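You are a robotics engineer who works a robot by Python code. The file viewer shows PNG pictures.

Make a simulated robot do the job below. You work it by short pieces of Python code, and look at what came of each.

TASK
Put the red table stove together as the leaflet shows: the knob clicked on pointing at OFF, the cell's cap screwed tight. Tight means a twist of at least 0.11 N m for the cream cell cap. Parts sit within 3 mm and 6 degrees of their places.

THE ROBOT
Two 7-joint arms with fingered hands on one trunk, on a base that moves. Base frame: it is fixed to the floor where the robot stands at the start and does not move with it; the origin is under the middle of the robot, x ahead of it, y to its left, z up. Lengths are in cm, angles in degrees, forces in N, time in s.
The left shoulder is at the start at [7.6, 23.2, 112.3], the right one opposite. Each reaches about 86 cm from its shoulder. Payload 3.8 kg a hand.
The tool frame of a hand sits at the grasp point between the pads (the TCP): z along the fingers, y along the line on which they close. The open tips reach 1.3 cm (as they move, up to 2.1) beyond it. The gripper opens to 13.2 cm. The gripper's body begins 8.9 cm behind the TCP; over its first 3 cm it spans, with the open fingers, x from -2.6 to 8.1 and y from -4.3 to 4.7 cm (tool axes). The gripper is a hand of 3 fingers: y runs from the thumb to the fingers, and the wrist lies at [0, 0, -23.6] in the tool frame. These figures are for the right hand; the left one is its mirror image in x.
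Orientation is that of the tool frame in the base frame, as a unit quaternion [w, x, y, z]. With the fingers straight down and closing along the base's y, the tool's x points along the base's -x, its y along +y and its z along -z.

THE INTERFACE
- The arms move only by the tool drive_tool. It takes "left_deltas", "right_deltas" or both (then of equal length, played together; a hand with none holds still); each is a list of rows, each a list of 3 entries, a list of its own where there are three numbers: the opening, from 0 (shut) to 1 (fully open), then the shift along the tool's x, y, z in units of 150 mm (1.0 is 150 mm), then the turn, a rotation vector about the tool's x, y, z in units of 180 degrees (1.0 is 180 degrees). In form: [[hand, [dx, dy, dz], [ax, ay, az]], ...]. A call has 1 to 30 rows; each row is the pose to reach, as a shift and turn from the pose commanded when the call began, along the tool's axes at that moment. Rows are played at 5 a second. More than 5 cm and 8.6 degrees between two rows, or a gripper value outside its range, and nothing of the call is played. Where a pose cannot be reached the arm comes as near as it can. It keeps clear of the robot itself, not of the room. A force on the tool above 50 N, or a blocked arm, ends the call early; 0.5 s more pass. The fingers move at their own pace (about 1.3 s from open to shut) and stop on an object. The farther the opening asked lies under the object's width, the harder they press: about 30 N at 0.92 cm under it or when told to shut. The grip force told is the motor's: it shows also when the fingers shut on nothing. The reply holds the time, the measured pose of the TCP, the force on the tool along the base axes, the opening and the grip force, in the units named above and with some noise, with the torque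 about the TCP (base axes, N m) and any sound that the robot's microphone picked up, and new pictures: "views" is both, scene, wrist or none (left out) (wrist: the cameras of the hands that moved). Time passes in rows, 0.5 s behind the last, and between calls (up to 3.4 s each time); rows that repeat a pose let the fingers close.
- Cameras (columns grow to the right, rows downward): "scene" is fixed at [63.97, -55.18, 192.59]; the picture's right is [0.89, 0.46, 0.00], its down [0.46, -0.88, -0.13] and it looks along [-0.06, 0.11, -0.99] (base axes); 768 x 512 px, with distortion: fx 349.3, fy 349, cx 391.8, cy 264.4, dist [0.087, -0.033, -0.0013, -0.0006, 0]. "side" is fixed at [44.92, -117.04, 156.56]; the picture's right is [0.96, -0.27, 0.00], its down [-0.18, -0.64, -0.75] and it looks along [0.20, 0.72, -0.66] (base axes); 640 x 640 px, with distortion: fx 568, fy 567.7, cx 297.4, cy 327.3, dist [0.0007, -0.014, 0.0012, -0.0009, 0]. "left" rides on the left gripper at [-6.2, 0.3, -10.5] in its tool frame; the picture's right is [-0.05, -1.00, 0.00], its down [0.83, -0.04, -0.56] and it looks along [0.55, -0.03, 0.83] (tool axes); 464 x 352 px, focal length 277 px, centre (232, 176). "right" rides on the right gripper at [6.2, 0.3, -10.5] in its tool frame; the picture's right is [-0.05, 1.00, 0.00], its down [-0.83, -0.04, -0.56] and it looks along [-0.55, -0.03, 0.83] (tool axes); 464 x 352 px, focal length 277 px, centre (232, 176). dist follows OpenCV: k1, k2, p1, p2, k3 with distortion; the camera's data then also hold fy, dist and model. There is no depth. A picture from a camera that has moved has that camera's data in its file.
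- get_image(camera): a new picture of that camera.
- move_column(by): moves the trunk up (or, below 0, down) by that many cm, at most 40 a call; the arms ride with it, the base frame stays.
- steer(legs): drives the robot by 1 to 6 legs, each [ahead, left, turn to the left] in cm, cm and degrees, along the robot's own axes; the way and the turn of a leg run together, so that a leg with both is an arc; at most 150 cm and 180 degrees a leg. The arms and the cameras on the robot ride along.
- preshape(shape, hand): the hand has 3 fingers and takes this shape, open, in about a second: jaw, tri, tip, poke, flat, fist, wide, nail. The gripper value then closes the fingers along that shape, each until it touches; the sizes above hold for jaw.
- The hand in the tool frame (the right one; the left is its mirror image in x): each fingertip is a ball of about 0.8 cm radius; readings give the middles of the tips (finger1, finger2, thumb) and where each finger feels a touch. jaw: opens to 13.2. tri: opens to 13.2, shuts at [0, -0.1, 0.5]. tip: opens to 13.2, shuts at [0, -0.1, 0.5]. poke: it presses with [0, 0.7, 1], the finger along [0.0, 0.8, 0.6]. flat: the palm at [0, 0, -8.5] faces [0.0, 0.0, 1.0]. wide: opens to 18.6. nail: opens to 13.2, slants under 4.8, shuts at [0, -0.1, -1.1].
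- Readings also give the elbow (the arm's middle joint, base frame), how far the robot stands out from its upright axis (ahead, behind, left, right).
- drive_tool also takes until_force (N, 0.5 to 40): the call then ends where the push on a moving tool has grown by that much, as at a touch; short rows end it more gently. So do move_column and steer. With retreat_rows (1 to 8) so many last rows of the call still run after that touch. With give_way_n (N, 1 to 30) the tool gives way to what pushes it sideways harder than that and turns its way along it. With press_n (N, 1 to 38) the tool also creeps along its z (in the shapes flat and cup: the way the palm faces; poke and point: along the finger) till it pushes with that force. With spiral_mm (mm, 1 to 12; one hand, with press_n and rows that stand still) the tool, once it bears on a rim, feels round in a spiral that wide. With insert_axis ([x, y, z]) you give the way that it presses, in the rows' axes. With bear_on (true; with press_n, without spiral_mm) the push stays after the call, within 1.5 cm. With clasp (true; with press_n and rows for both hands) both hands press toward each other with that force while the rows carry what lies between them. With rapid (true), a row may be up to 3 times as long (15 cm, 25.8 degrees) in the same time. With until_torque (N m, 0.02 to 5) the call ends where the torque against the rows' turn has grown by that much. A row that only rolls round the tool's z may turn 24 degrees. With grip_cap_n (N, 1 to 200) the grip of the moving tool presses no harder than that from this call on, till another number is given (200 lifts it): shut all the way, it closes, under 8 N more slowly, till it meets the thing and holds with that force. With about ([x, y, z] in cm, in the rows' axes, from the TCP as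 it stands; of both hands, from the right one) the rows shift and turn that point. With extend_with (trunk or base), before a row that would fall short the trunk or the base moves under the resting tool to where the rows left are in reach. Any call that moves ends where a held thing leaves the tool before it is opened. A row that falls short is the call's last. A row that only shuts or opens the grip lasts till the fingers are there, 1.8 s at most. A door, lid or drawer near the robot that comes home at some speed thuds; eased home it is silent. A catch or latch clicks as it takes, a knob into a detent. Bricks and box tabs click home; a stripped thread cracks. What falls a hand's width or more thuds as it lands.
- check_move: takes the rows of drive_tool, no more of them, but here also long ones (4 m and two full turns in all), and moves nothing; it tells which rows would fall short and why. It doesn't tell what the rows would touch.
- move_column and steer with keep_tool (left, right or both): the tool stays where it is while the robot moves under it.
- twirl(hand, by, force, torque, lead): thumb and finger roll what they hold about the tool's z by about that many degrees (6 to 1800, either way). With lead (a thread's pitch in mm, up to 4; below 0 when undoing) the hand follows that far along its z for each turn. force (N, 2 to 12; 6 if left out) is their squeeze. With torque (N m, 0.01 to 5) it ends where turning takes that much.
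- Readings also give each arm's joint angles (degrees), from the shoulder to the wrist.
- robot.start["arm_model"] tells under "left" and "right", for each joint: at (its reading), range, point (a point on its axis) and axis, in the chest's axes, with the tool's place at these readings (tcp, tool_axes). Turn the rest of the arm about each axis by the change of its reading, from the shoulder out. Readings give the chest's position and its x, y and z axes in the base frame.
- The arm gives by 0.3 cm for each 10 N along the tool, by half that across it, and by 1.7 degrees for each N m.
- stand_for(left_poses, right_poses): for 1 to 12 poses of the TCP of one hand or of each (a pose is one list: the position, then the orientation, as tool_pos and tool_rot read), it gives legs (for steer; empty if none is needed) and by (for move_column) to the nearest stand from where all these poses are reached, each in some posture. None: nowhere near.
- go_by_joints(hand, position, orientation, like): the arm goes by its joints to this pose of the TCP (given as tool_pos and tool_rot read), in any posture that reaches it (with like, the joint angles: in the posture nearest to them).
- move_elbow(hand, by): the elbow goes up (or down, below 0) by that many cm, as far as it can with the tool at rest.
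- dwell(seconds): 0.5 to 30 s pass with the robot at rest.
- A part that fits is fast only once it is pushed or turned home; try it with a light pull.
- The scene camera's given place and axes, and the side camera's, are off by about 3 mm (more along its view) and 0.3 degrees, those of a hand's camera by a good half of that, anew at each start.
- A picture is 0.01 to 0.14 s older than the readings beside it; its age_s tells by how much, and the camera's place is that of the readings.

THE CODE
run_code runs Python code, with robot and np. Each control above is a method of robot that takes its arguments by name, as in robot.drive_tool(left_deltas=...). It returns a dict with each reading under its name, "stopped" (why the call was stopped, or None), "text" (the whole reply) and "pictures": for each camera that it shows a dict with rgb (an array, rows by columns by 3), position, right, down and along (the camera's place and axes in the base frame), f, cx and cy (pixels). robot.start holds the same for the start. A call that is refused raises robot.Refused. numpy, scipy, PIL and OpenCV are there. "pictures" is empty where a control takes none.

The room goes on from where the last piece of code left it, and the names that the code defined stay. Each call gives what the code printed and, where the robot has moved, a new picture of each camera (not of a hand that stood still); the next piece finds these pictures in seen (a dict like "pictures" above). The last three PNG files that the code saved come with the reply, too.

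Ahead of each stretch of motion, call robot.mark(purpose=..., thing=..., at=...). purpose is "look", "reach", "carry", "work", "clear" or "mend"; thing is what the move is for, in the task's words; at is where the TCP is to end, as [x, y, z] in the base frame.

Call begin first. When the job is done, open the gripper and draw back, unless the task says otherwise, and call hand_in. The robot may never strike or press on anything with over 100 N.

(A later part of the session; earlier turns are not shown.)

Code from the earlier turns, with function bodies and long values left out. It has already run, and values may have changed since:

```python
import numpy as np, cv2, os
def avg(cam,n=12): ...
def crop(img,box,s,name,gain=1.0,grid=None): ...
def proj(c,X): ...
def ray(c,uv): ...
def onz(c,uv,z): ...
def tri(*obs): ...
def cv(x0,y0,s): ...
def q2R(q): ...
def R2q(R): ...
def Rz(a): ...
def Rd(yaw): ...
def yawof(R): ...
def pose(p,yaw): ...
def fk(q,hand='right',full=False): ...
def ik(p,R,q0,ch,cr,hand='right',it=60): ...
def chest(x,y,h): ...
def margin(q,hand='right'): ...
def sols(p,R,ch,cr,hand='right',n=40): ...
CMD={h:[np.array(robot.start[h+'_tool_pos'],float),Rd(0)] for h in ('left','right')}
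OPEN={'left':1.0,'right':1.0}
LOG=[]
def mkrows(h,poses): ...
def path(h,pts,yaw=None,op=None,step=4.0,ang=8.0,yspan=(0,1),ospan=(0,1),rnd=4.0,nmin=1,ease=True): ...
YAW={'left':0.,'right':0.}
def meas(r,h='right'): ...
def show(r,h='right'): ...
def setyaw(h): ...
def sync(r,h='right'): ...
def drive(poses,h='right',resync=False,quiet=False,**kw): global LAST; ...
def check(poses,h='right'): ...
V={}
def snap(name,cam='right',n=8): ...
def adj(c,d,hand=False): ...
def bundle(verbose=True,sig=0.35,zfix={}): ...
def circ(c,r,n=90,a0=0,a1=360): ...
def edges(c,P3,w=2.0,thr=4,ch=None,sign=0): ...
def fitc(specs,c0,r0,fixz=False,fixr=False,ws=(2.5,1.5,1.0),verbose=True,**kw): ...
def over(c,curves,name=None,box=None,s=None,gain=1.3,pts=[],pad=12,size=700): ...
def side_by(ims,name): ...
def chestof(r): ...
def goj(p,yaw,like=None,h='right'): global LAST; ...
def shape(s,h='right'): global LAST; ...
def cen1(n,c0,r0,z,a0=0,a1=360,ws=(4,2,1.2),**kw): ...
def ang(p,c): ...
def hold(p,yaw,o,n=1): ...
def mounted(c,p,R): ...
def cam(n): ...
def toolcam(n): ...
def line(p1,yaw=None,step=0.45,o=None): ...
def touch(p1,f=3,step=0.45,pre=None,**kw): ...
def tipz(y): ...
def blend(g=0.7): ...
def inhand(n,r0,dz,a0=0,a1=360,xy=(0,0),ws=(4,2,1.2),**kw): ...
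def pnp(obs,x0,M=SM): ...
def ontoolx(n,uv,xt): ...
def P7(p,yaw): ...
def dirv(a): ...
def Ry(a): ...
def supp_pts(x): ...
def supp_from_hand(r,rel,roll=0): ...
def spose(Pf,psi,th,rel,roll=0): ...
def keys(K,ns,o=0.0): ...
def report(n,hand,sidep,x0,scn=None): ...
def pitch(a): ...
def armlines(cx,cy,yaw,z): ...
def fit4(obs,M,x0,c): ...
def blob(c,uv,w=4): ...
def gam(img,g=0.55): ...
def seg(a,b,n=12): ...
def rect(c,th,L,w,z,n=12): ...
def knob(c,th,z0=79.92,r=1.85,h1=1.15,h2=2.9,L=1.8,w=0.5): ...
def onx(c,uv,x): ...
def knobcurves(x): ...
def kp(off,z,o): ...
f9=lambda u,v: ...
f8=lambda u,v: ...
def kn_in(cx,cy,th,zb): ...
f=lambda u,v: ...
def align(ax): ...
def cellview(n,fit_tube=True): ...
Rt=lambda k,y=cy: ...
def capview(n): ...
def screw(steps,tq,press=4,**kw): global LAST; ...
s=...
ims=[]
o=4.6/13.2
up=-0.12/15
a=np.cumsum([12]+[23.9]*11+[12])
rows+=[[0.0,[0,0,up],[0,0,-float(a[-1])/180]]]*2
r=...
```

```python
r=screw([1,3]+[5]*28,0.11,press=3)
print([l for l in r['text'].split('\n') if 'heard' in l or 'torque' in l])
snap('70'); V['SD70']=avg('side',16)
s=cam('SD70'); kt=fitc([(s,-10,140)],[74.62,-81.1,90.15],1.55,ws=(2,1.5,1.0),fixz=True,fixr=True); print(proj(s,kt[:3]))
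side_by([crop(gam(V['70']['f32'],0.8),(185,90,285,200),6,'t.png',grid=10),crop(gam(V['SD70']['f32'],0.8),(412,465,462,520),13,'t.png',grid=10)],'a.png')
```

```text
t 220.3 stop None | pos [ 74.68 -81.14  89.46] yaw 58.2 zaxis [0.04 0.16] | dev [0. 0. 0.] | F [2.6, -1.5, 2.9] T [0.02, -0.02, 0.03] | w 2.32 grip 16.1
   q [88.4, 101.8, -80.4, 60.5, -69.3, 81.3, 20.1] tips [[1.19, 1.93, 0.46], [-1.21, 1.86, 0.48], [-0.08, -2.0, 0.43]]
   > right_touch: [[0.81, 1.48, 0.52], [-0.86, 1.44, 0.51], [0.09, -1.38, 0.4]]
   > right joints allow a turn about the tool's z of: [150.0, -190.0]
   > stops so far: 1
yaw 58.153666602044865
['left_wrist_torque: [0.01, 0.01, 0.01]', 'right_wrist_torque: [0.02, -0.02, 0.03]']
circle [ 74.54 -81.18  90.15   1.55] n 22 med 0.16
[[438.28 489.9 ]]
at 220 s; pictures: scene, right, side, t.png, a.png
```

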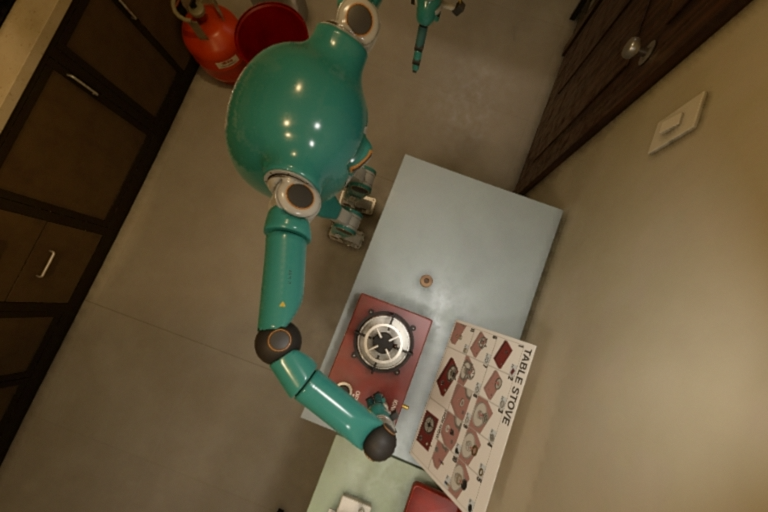

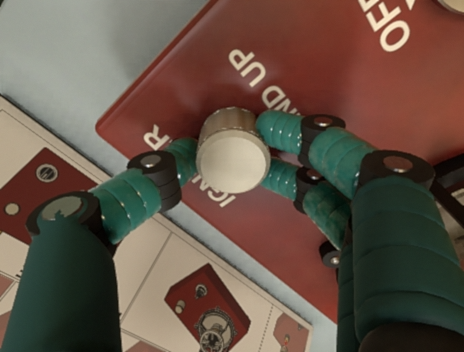

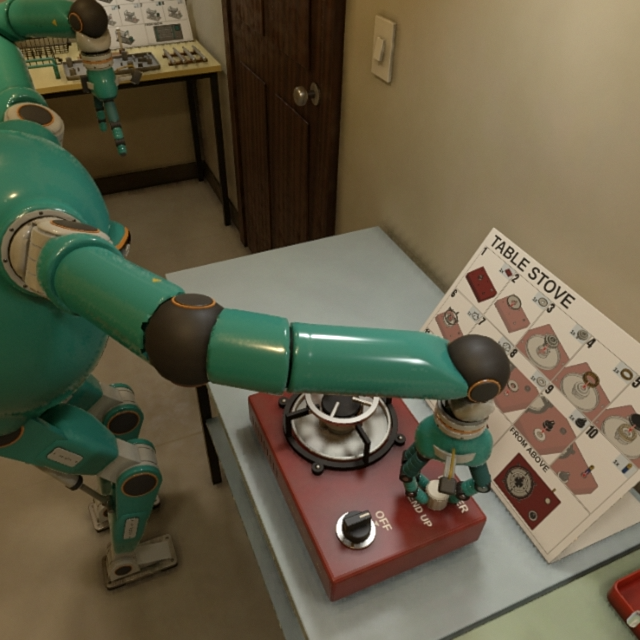

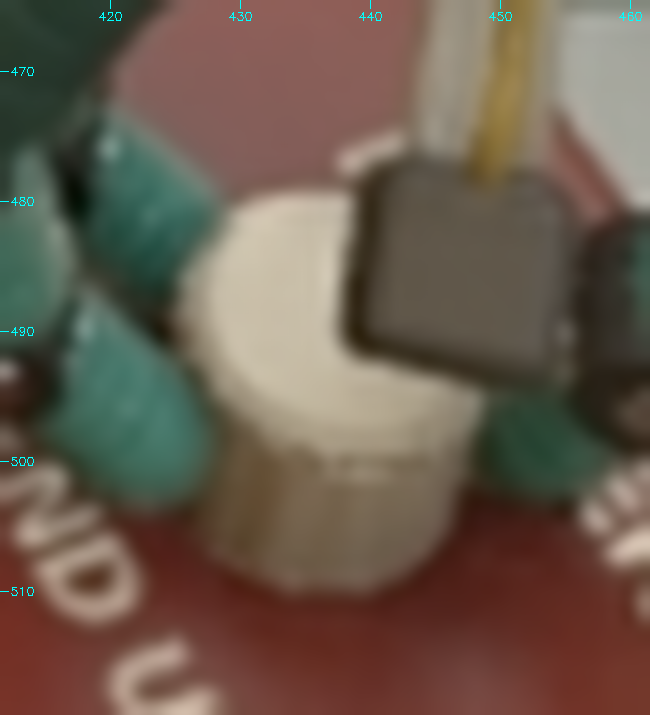

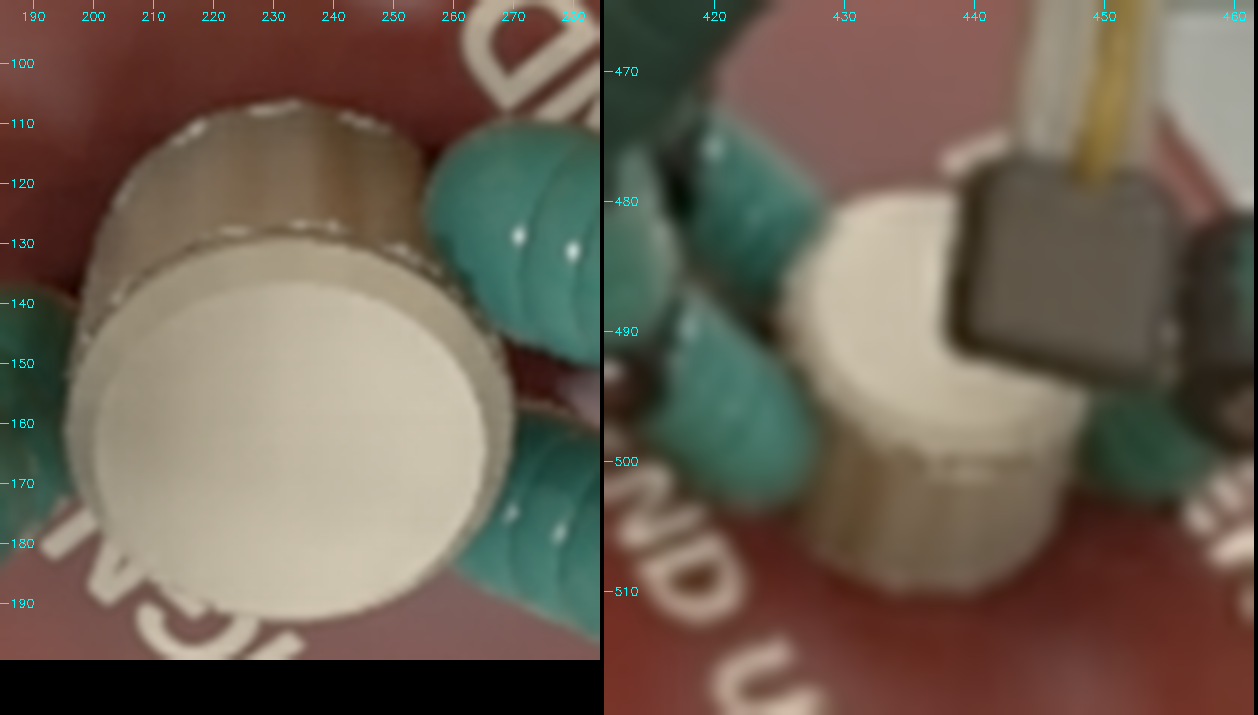

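```python
r=screw([3]+[4.85]*29,0.11,press=3)
print([l for l in r['text'].split('\n') if 'heard' in l or 'torque' in l])
snap('71'); V['SD71']=avg('side',16)
s=cam('SD71'); kt=fitc([(s,-10,140)],[74.62,-81.1,90.15],1.55,ws=(2,1.5,1.0),fixz=True,fixr=True); print(proj(s,kt[:3]))
side_by([crop(gam(V['71']['f32'],0.8),(185,90,285,200),6,'t.png',grid=10),crop(gam(V['SD71']['f32'],0.8),(412,465,462,520),13,'t.png',grid=10)],'a.png')
```

```text
t 226.7 stop None | pos [ 74.21 -81.24  89.39] yaw -85.9 zaxis [ 0.17 -0.16] | dev [0. 0. 0.] | F [2.2, -2.4, 2.1] T [0.0, -0.04, 0.05] | w 2.32 grip 16.2
   q [86.0, 102.4, -77.8, 61.5, -69.6, 81.2, 164.7] tips [[1.19, 1.93, 0.46], [-1.21, 1.86, 0.48], [-0.08, -2.0, 0.43]]
   > right_touch: [[0.76, 1.48, 0.57], [-0.9, 1.41, 0.53], [0.09, -1.42, 0.43]]
   > right joints allow a turn about the tool's z of: [0.0, -330.0]
   > stops so far: 1
yaw -85.8660222478636
['left_wrist_torque: [0.02, -0.01, -0.02]', 'right_wrist_torque: [0.0, -0.04, 0.05]']
circle [ 74.49 -81.22  90.15   1.55] n 37 med 0.12
[[438.05 490.19]]
at 227 s; pictures: scene, right, side, t.png, a.png
```

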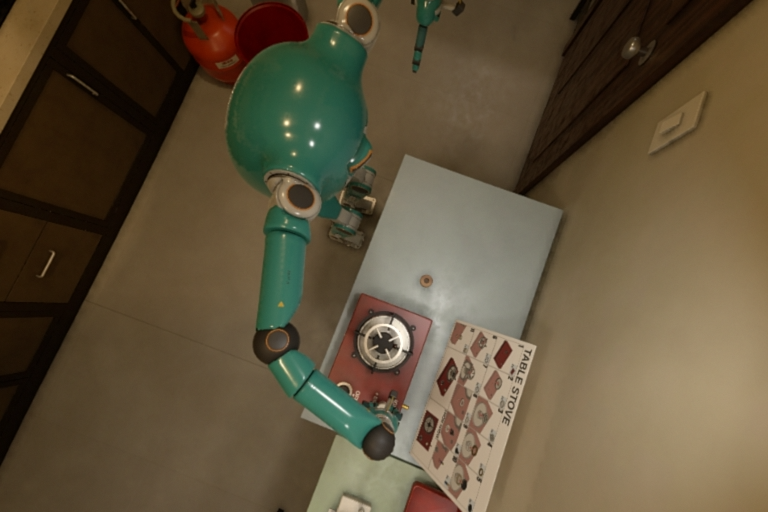

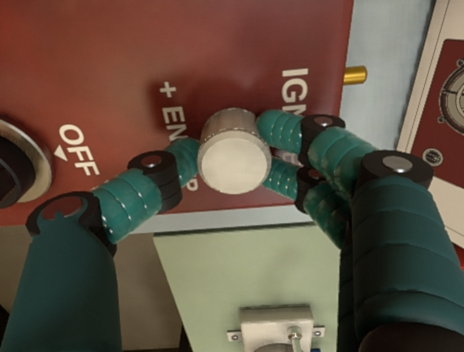

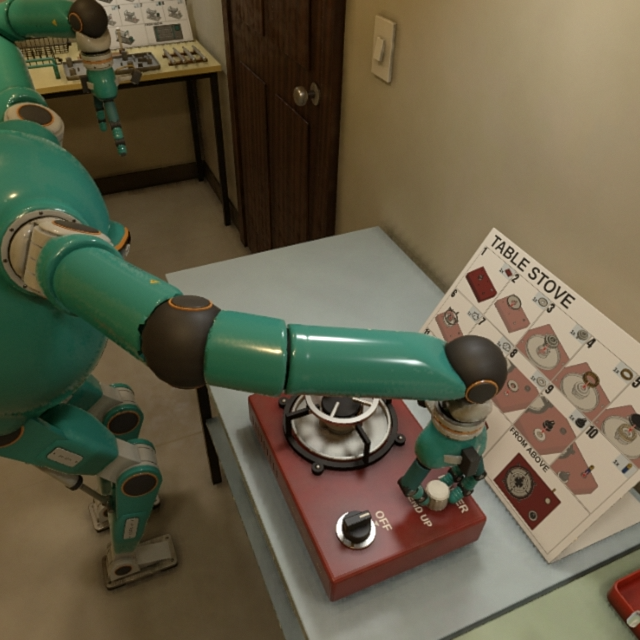

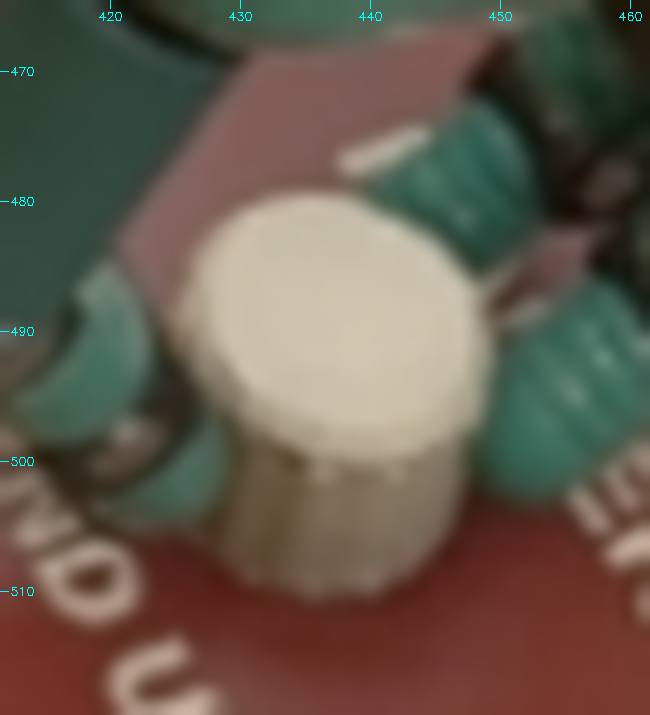

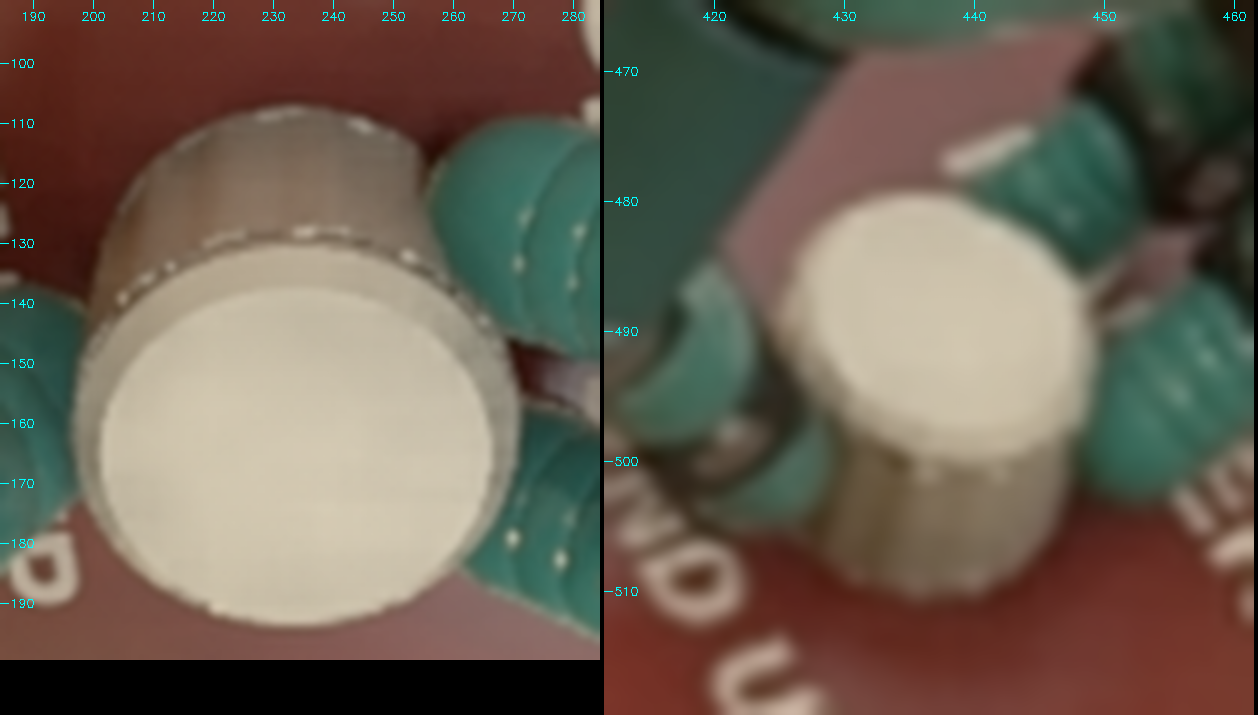

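```python
o=4.6/13.2
sh=CMD['right'][1].T@np.array([0.05,-0.05,0.15])/15
a=np.cumsum([12]+[23.9]*7+[12])
rows=[[o,list(map(float,sh)),[0,0,0]]]*2
rows+=[[o,list(map(float,sh)),[0,0,-float(x)/180]] for x in a]
rows+=[[0.0,list(map(float,sh)),[0,0,-float(a[-1])/180]]]*2
r=robot.drive_tool(right_deltas=rows,about=[0,0.125,0],grip_cap_n=18)
LAST=r; LOG.append(r); pm,Rm=meas(r); y=yawof(Rm); YAW['right']=y+360*round((YAW['right']+a[-1]-y)/360); CMD['right']=[pm,Rd(y)]; show(r,'right')
r=screw([1,2]+[3.5]*28,0.11,press=3)
print([l for l in r['text'].split('\n') if 'heard' in l or 'torque' in l])
snap('72'); V['SD72']=avg('side',16)
s=cam('SD72'); kt=fitc([(s,-10,140)],[74.62,-81.1,90.15],1.55,ws=(2,1.5,1.0),fixz=True,fixr=True); print(proj(s,kt[:3]))
side_by([crop(gam(V['72']['f32'],0.8),(185,90,285,200),6,'t.png',grid=10),crop(gam(V['SD72']['f32'],0.8),(412,465,462,520),13,'t.png',grid=10)],'a.png')
```

```text
t 230.8 stop None | pos [ 74.65 -81.23  89.47] yaw 105.7 zaxis [-0.25  0.05] | dev [0. 0. 0.] | F [0.0, -0.6, -0.6] T [0.0, 0.02, -0.02] | w 2.28 grip 18.2
   q [78.3, 100.9, -68.2, 60.1, -71.7, 82.9, -26.7] tips [[1.19, 1.93, 0.46], [-1.21, 1.86, 0.48], [-0.08, -2.0, 0.43]]
   > right_touch: [[0.88, 1.34, 0.51], [-0.75, 1.44, 0.54], [-0.05, -1.31, 0.39]]
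   > right joints allow a turn about the tool's z of: [200.0, -140.0]
   > stops so far: 1
t 236.9 stop stopped in row 27 (right hand): the torque grew by the amount asked; the commanded pose is now the measured one | pos [ 74.59 -81.28  89.51] yaw 17.9 zaxis [-0.26  0.19] | dev [0. 0. 0.] | F [1.2, -0.5, 0.9] T [0.0, -0.01, 0.01] | w 2.29 grip 17.9
   q [77.4, 100.9, -67.3, 59.7, -71.6, 83.0, 60.6] tips [[1.19, 1.93, 0.46], [-1.21, 1.86, 0.48], [-0.08, -2.0, 0.43]]
   > right_touch: [[0.86, 1.41, 0.52], [-0.99, 1.41, 0.49], [-0.01, -1.37, 0.45]]
   > right joints allow a turn about the tool's z of: [110.0, -230.0]
   > stops so far: 1
   > stopped in row 27 (right hand): the torque grew by the amount asked; the commanded pose is now the measured one
yaw 17.9456890868452
['left_wrist_torque: [0.0, 0.02, -0.02]', 'right_wrist_torque: [0.0, -0.01, 0.01]', 'stopped in row 27 (right hand): the torque grew by the amount asked; the commanded pose is now the measured one']
circle [ 74.47 -81.27  90.15   1.55] n 34 med 0.18
[[438.04 490.56]]
at 237 s; pictures: scene, right, side, t.png, a.png
```

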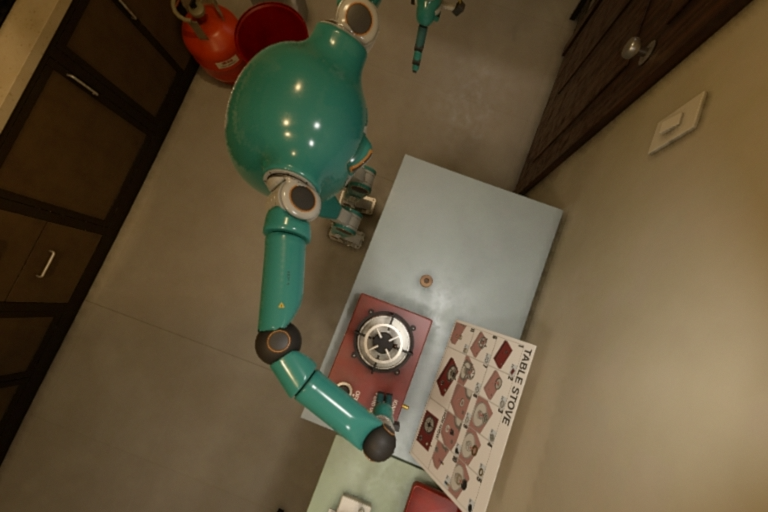

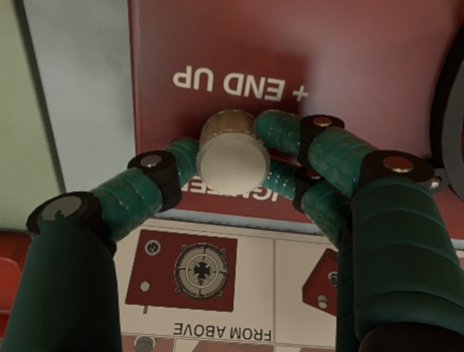

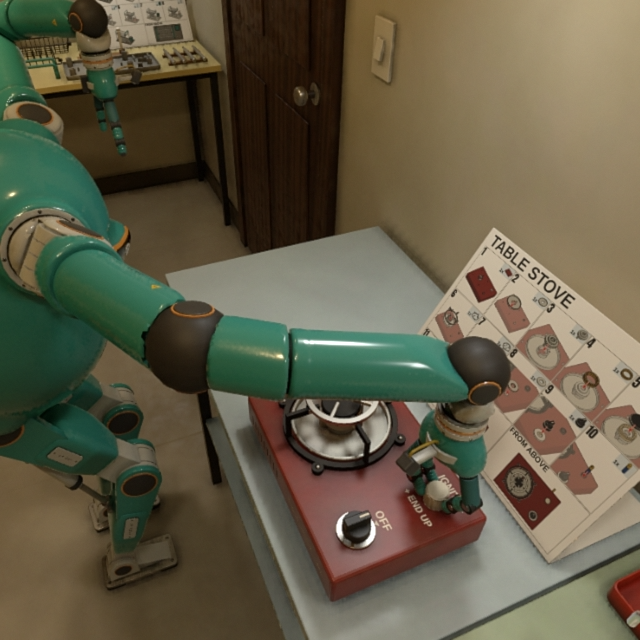

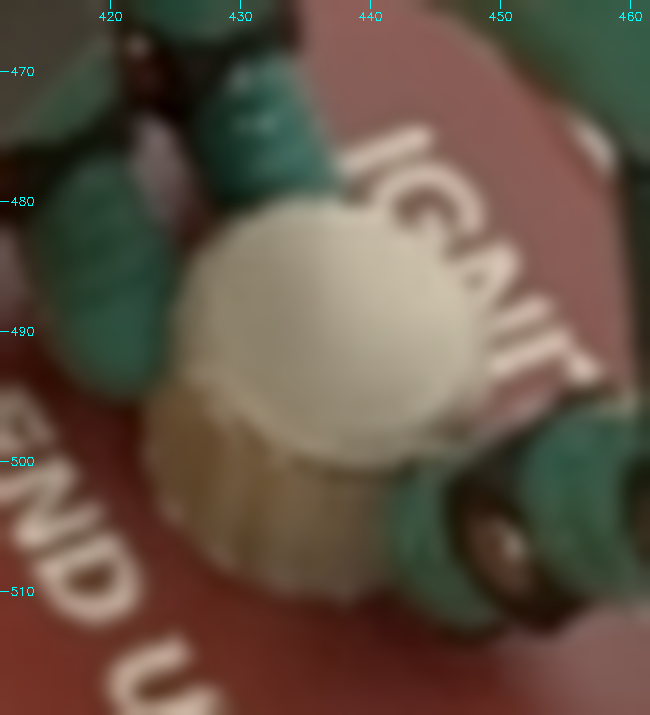

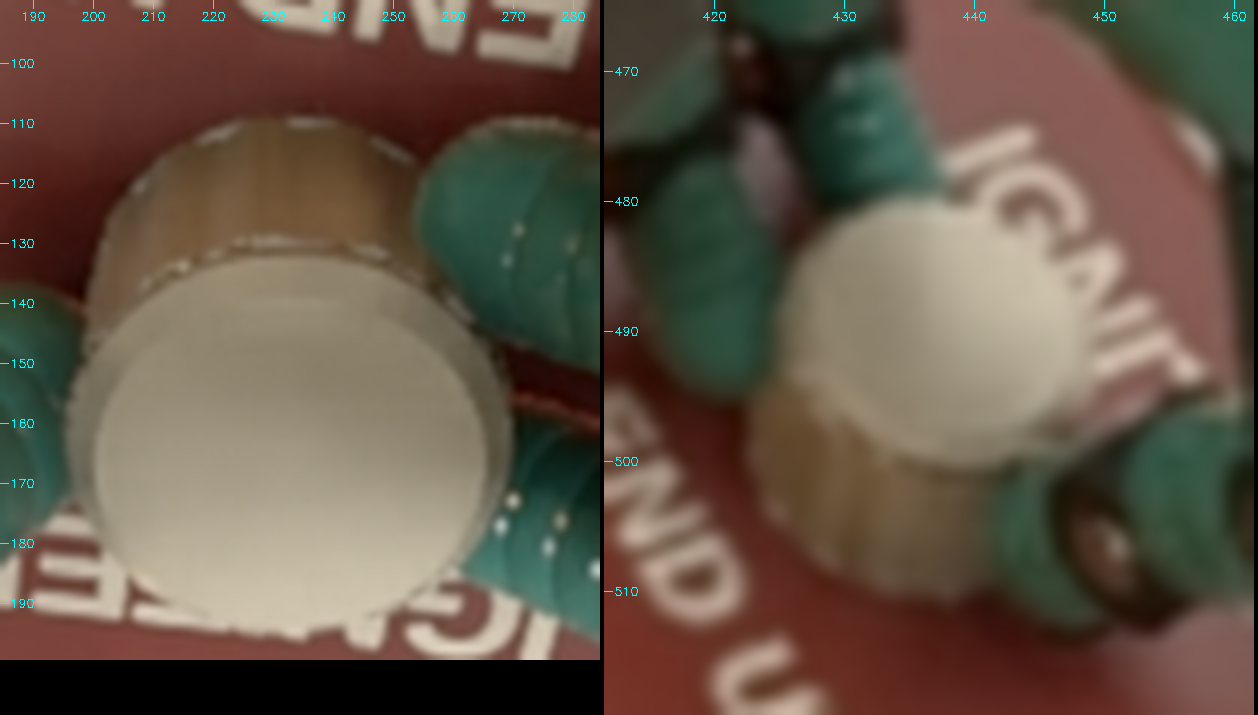

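```python
y0=YAW['right']
r=screw([0.7]*16,0.15,press=0)
print([l for l in r['text'].split('\n') if 'heard' in l or 'torque' in l], 'turned',y0-YAW['right'])
snap('73')
side_by([crop(gam(V[n]['f32'],0.8),(185,90,285,200),6,'t.png',grid=10) for n in ['72','73']],'a.png')
```

```text
t 242.9 stop stopped in row 16 (right hand): the torque grew by the amount asked; the commanded pose is now the measured one | pos [ 74.57 -81.29  89.51] yaw 7.2 zaxis [-0.13  0.22] | dev [0. 0. 0.] | F [-0.5, 0.3, 0.2] T [0.07, 0.01, 0.16] | w 2.29 grip 17.8
   q [77.2, 101.0, -67.2, 60.0, -71.5, 82.8, 71.4] tips [[1.2, 1.82, 0.52], [-1.21, 1.86, 0.48], [-0.08, -2.0, 0.43]]
   > right_touch: [[0.85, 1.36, 0.5], [-0.91, 1.44, 0.53], [0.02, -1.43, 0.5]]
   > right joints allow a turn about the tool's z of: [100.0, -240.0]
   > stops so far: 1
   > stopped in row 16 (right hand): the torque grew by the amount asked; the commanded pose is now the measured one
yaw 7.224355723812568
['left_wrist_torque: [-0.02, -0.02, 0.0]', 'right_wrist_torque: [0.07, 0.01, 0.16]', 'stopped in row 16 (right hand): the torque grew by the amount asked; the commanded pose is now the measured one'] turned 10.721333363032631
at 243 s; pictures: scene, right, side, t.png, a.png
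```

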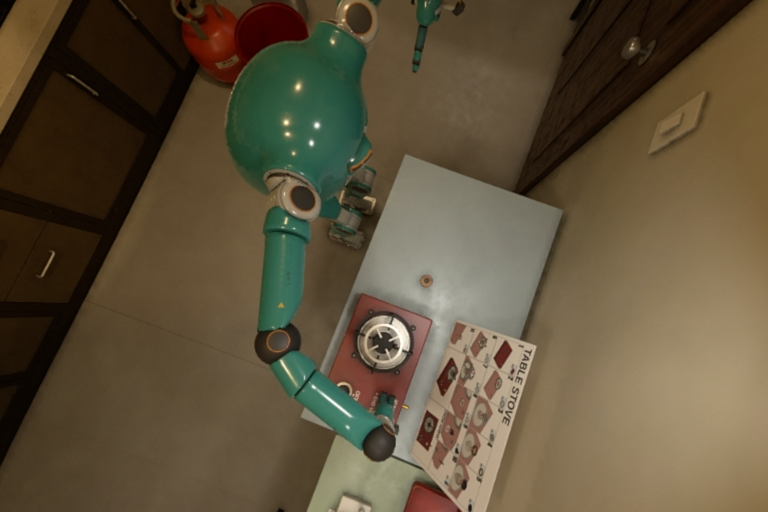

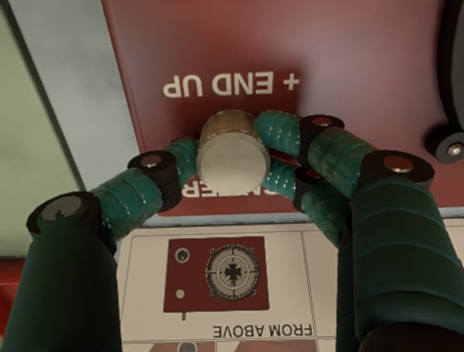

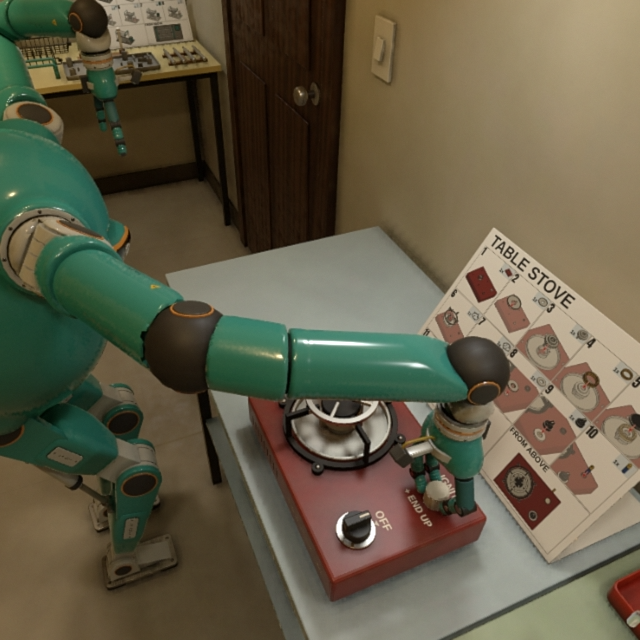

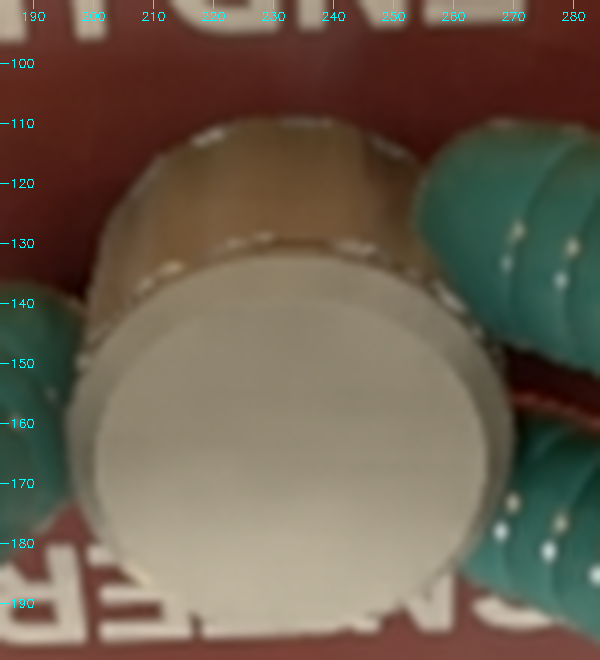

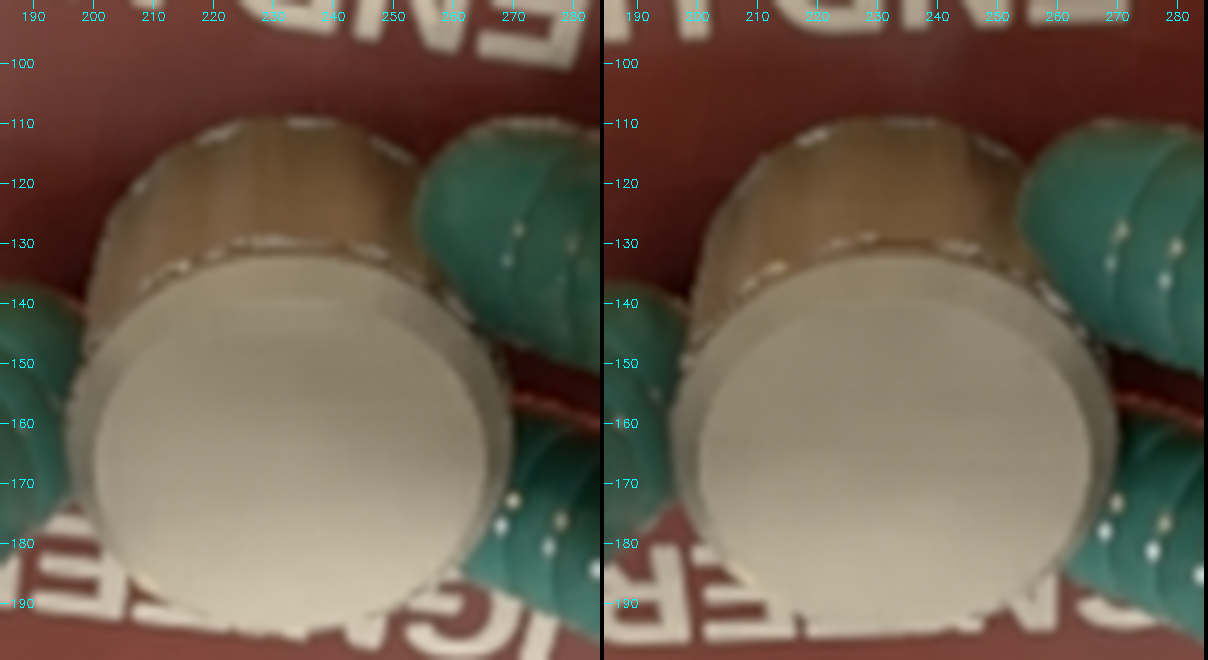

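```python
g=robot.get_image(camera='right'); print([k for k in g.keys()]); print(g['text'][:300])
if 'right_wrist_torque' in g:
    T=np.array([robot.get_image(camera='right')['right_wrist_torque'] for i in range(12)]); print(T[:,2],T.mean(0))
print([ (i,[l for l in x['text'].split('\n') if 'heard' in l]) for i,x in enumerate(LOG) if 'heard' in x.get('text','')])
```

```text
['stopped', 'text', 'taken', 'pictures']
taken
[(70, ['heard: snap'])]
at 243 s; pictures: none, as the robot has not moved
```

```python
for i in range(3):
    r=robot.dwell(seconds=0.5); print(r['time_s'],r['right_wrist_torque'],r['right_contact_force'],[l for l in r['text'].split('\n') if 'heard' in l or 'mean' in l])
LAST=r
```

```text
243.4 [0.03, -0.02, 0.2] [0.2, -0.7, 1.1] ['left_mean force: [-0.15, -0.23, -0.16]', 'right_mean force: [0.03, 0.05, -0.54]']
243.9 [0.05, -0.02, 0.15] [0.6, -0.4, 0.8] ['left_mean force: [0.23, 0.05, 0.46]', 'right_mean force: [0.14, 0.55, 0.19]']
244.4 [0.05, 0.02, 0.16] [1.3, -0.5, 0.2] ['left_mean force: [-0.04, 0.02, 0.32]', 'right_mean force: [0.35, 0.02, 0.21]']
at 244 s; pictures: scene, side
```

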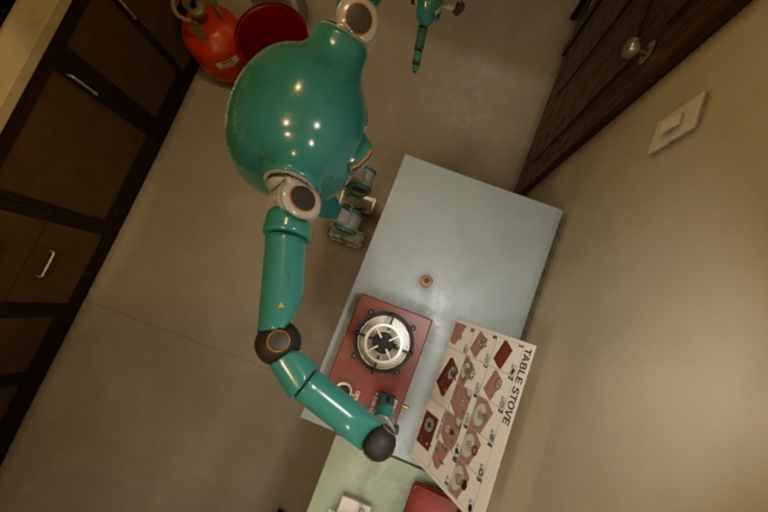

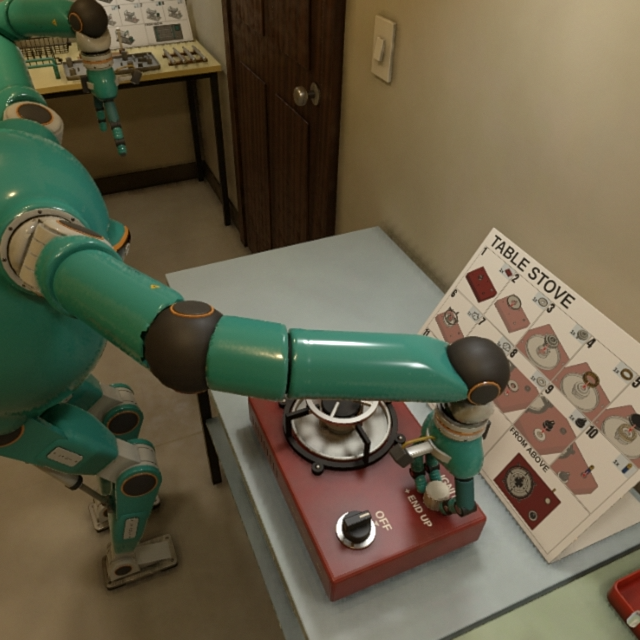

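```python
sync(r,'right'); OPEN['right']=0.0
p0,Rc=CMD['right'][0].copy(),CMD['right'][1].copy(); y0=YAW['right']
pe=[52,-68,106]
robot.mark(purpose='clear',thing='cream cell cap',at=pe)
pl=[(p0,Rc,5.2/13.2),(p0+[0,0,0.3],Rc,5.8/13.2)]
CMD['right']=[p0+[0,0,0.3],Rc]; OPEN['right']=5.8/13.2
pl+=path('right',[p0+[-0.3,0.2,11],pe],yaw=y0,op=1.0,rnd=7,ospan=(0.1,0.9))
CMD['right']=[p0,Rc]; OPEN['right']=0.0
check(pl)
for p_,R_,o in pl: print(p_.round(1),round(o*13.2,1))
```

```text
13 rows: every row is in reach
right fingertips at the last pose, as now bent (base frame): [[50.6, -66.1, 105.3], [53.0, -65.7, 105.3], [52.2, -69.8, 105.4]]
[ 74.6 -81.3  89.5] 5.2
[ 74.6 -81.3  89.8] 5.8
[ 74.5 -81.3  91.3] 5.8
[ 74.4 -81.2  94.3] 6.6
[ 73.6 -80.7  97.9] 7.4
[ 71.4 -79.4 100.6] 8.2
[ 68.4 -77.6 102. ] 9.1
[ 65.3 -75.8 102.7] 9.9
[ 62.1 -73.9 103.5] 10.8
[ 58.9 -72.1 104.3] 11.6
[ 55.8 -70.2 105.1] 12.4
[ 53.3 -68.7 105.7] 13.2
[ 52. -68. 106.] 13.2
at 244 s; pictures: scene, side
```

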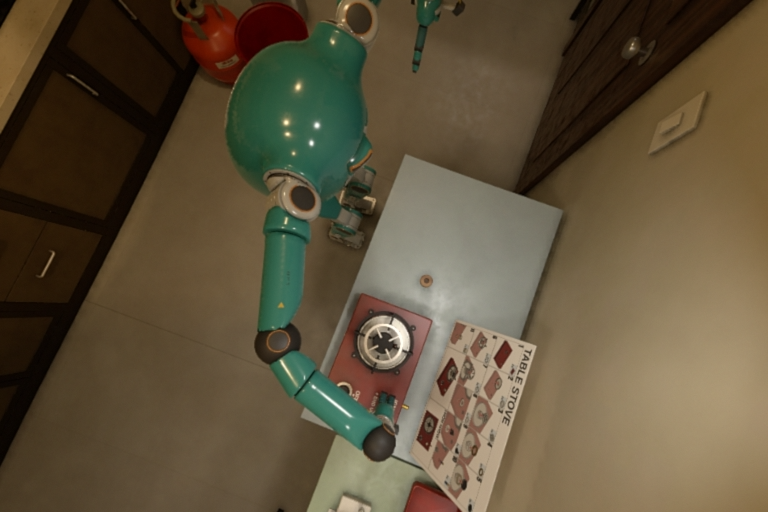

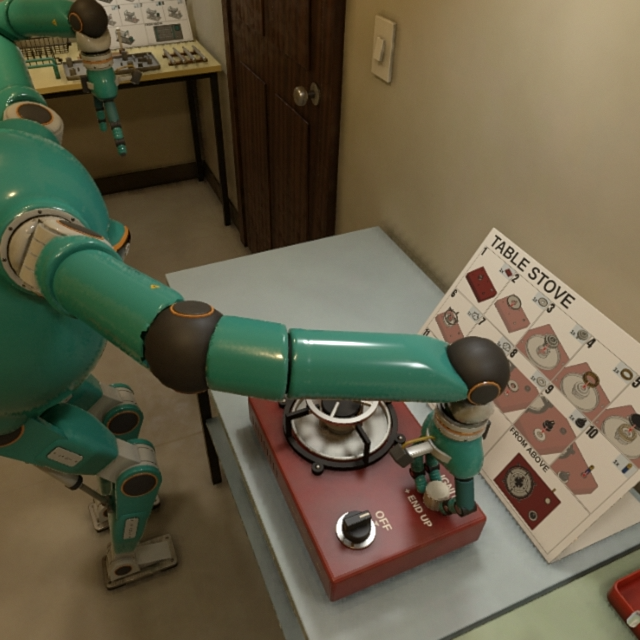

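```python
r=drive(pl,grip_cap_n=200)
snap('74',n=12); V['SD74']=avg('side',16); V['SC74']=avg('scene',16)
crop(gam(V['74']['f32'],0.8),(40,40,424,352),4,'a.png')
crop(gam(V['SD74']['f32'],0.8),(240,335,500,605),5,'b.png')
crop(gam(V['SC74']['f32'],0.8),(310,265,445,440),7,'c.png')
```

```text
t 248.3 stop None | pos [ 51.95 -67.75 105.82] yaw 6.9 zaxis [0.23 0.01] | dev [-0.05  0.25 -0.18] | F [0.1, 0.4, -0.4] T [-0.01, -0.03, 0.02] | w 13.21 grip 0.1
   q [94.2, 146.9, -61.9, 119.9, -57.2, 95.1, 94.8] tips [[1.25, 7.39, 0.52], [-1.15, 7.38, 0.57], [-0.05, -7.59, 0.32]]
   > right joints allow a turn about the tool's z of: [70.0, -270.0]
   > stops so far: 1
at 248 s; pictures: scene, right, side, a.png, b.png, c.png
```

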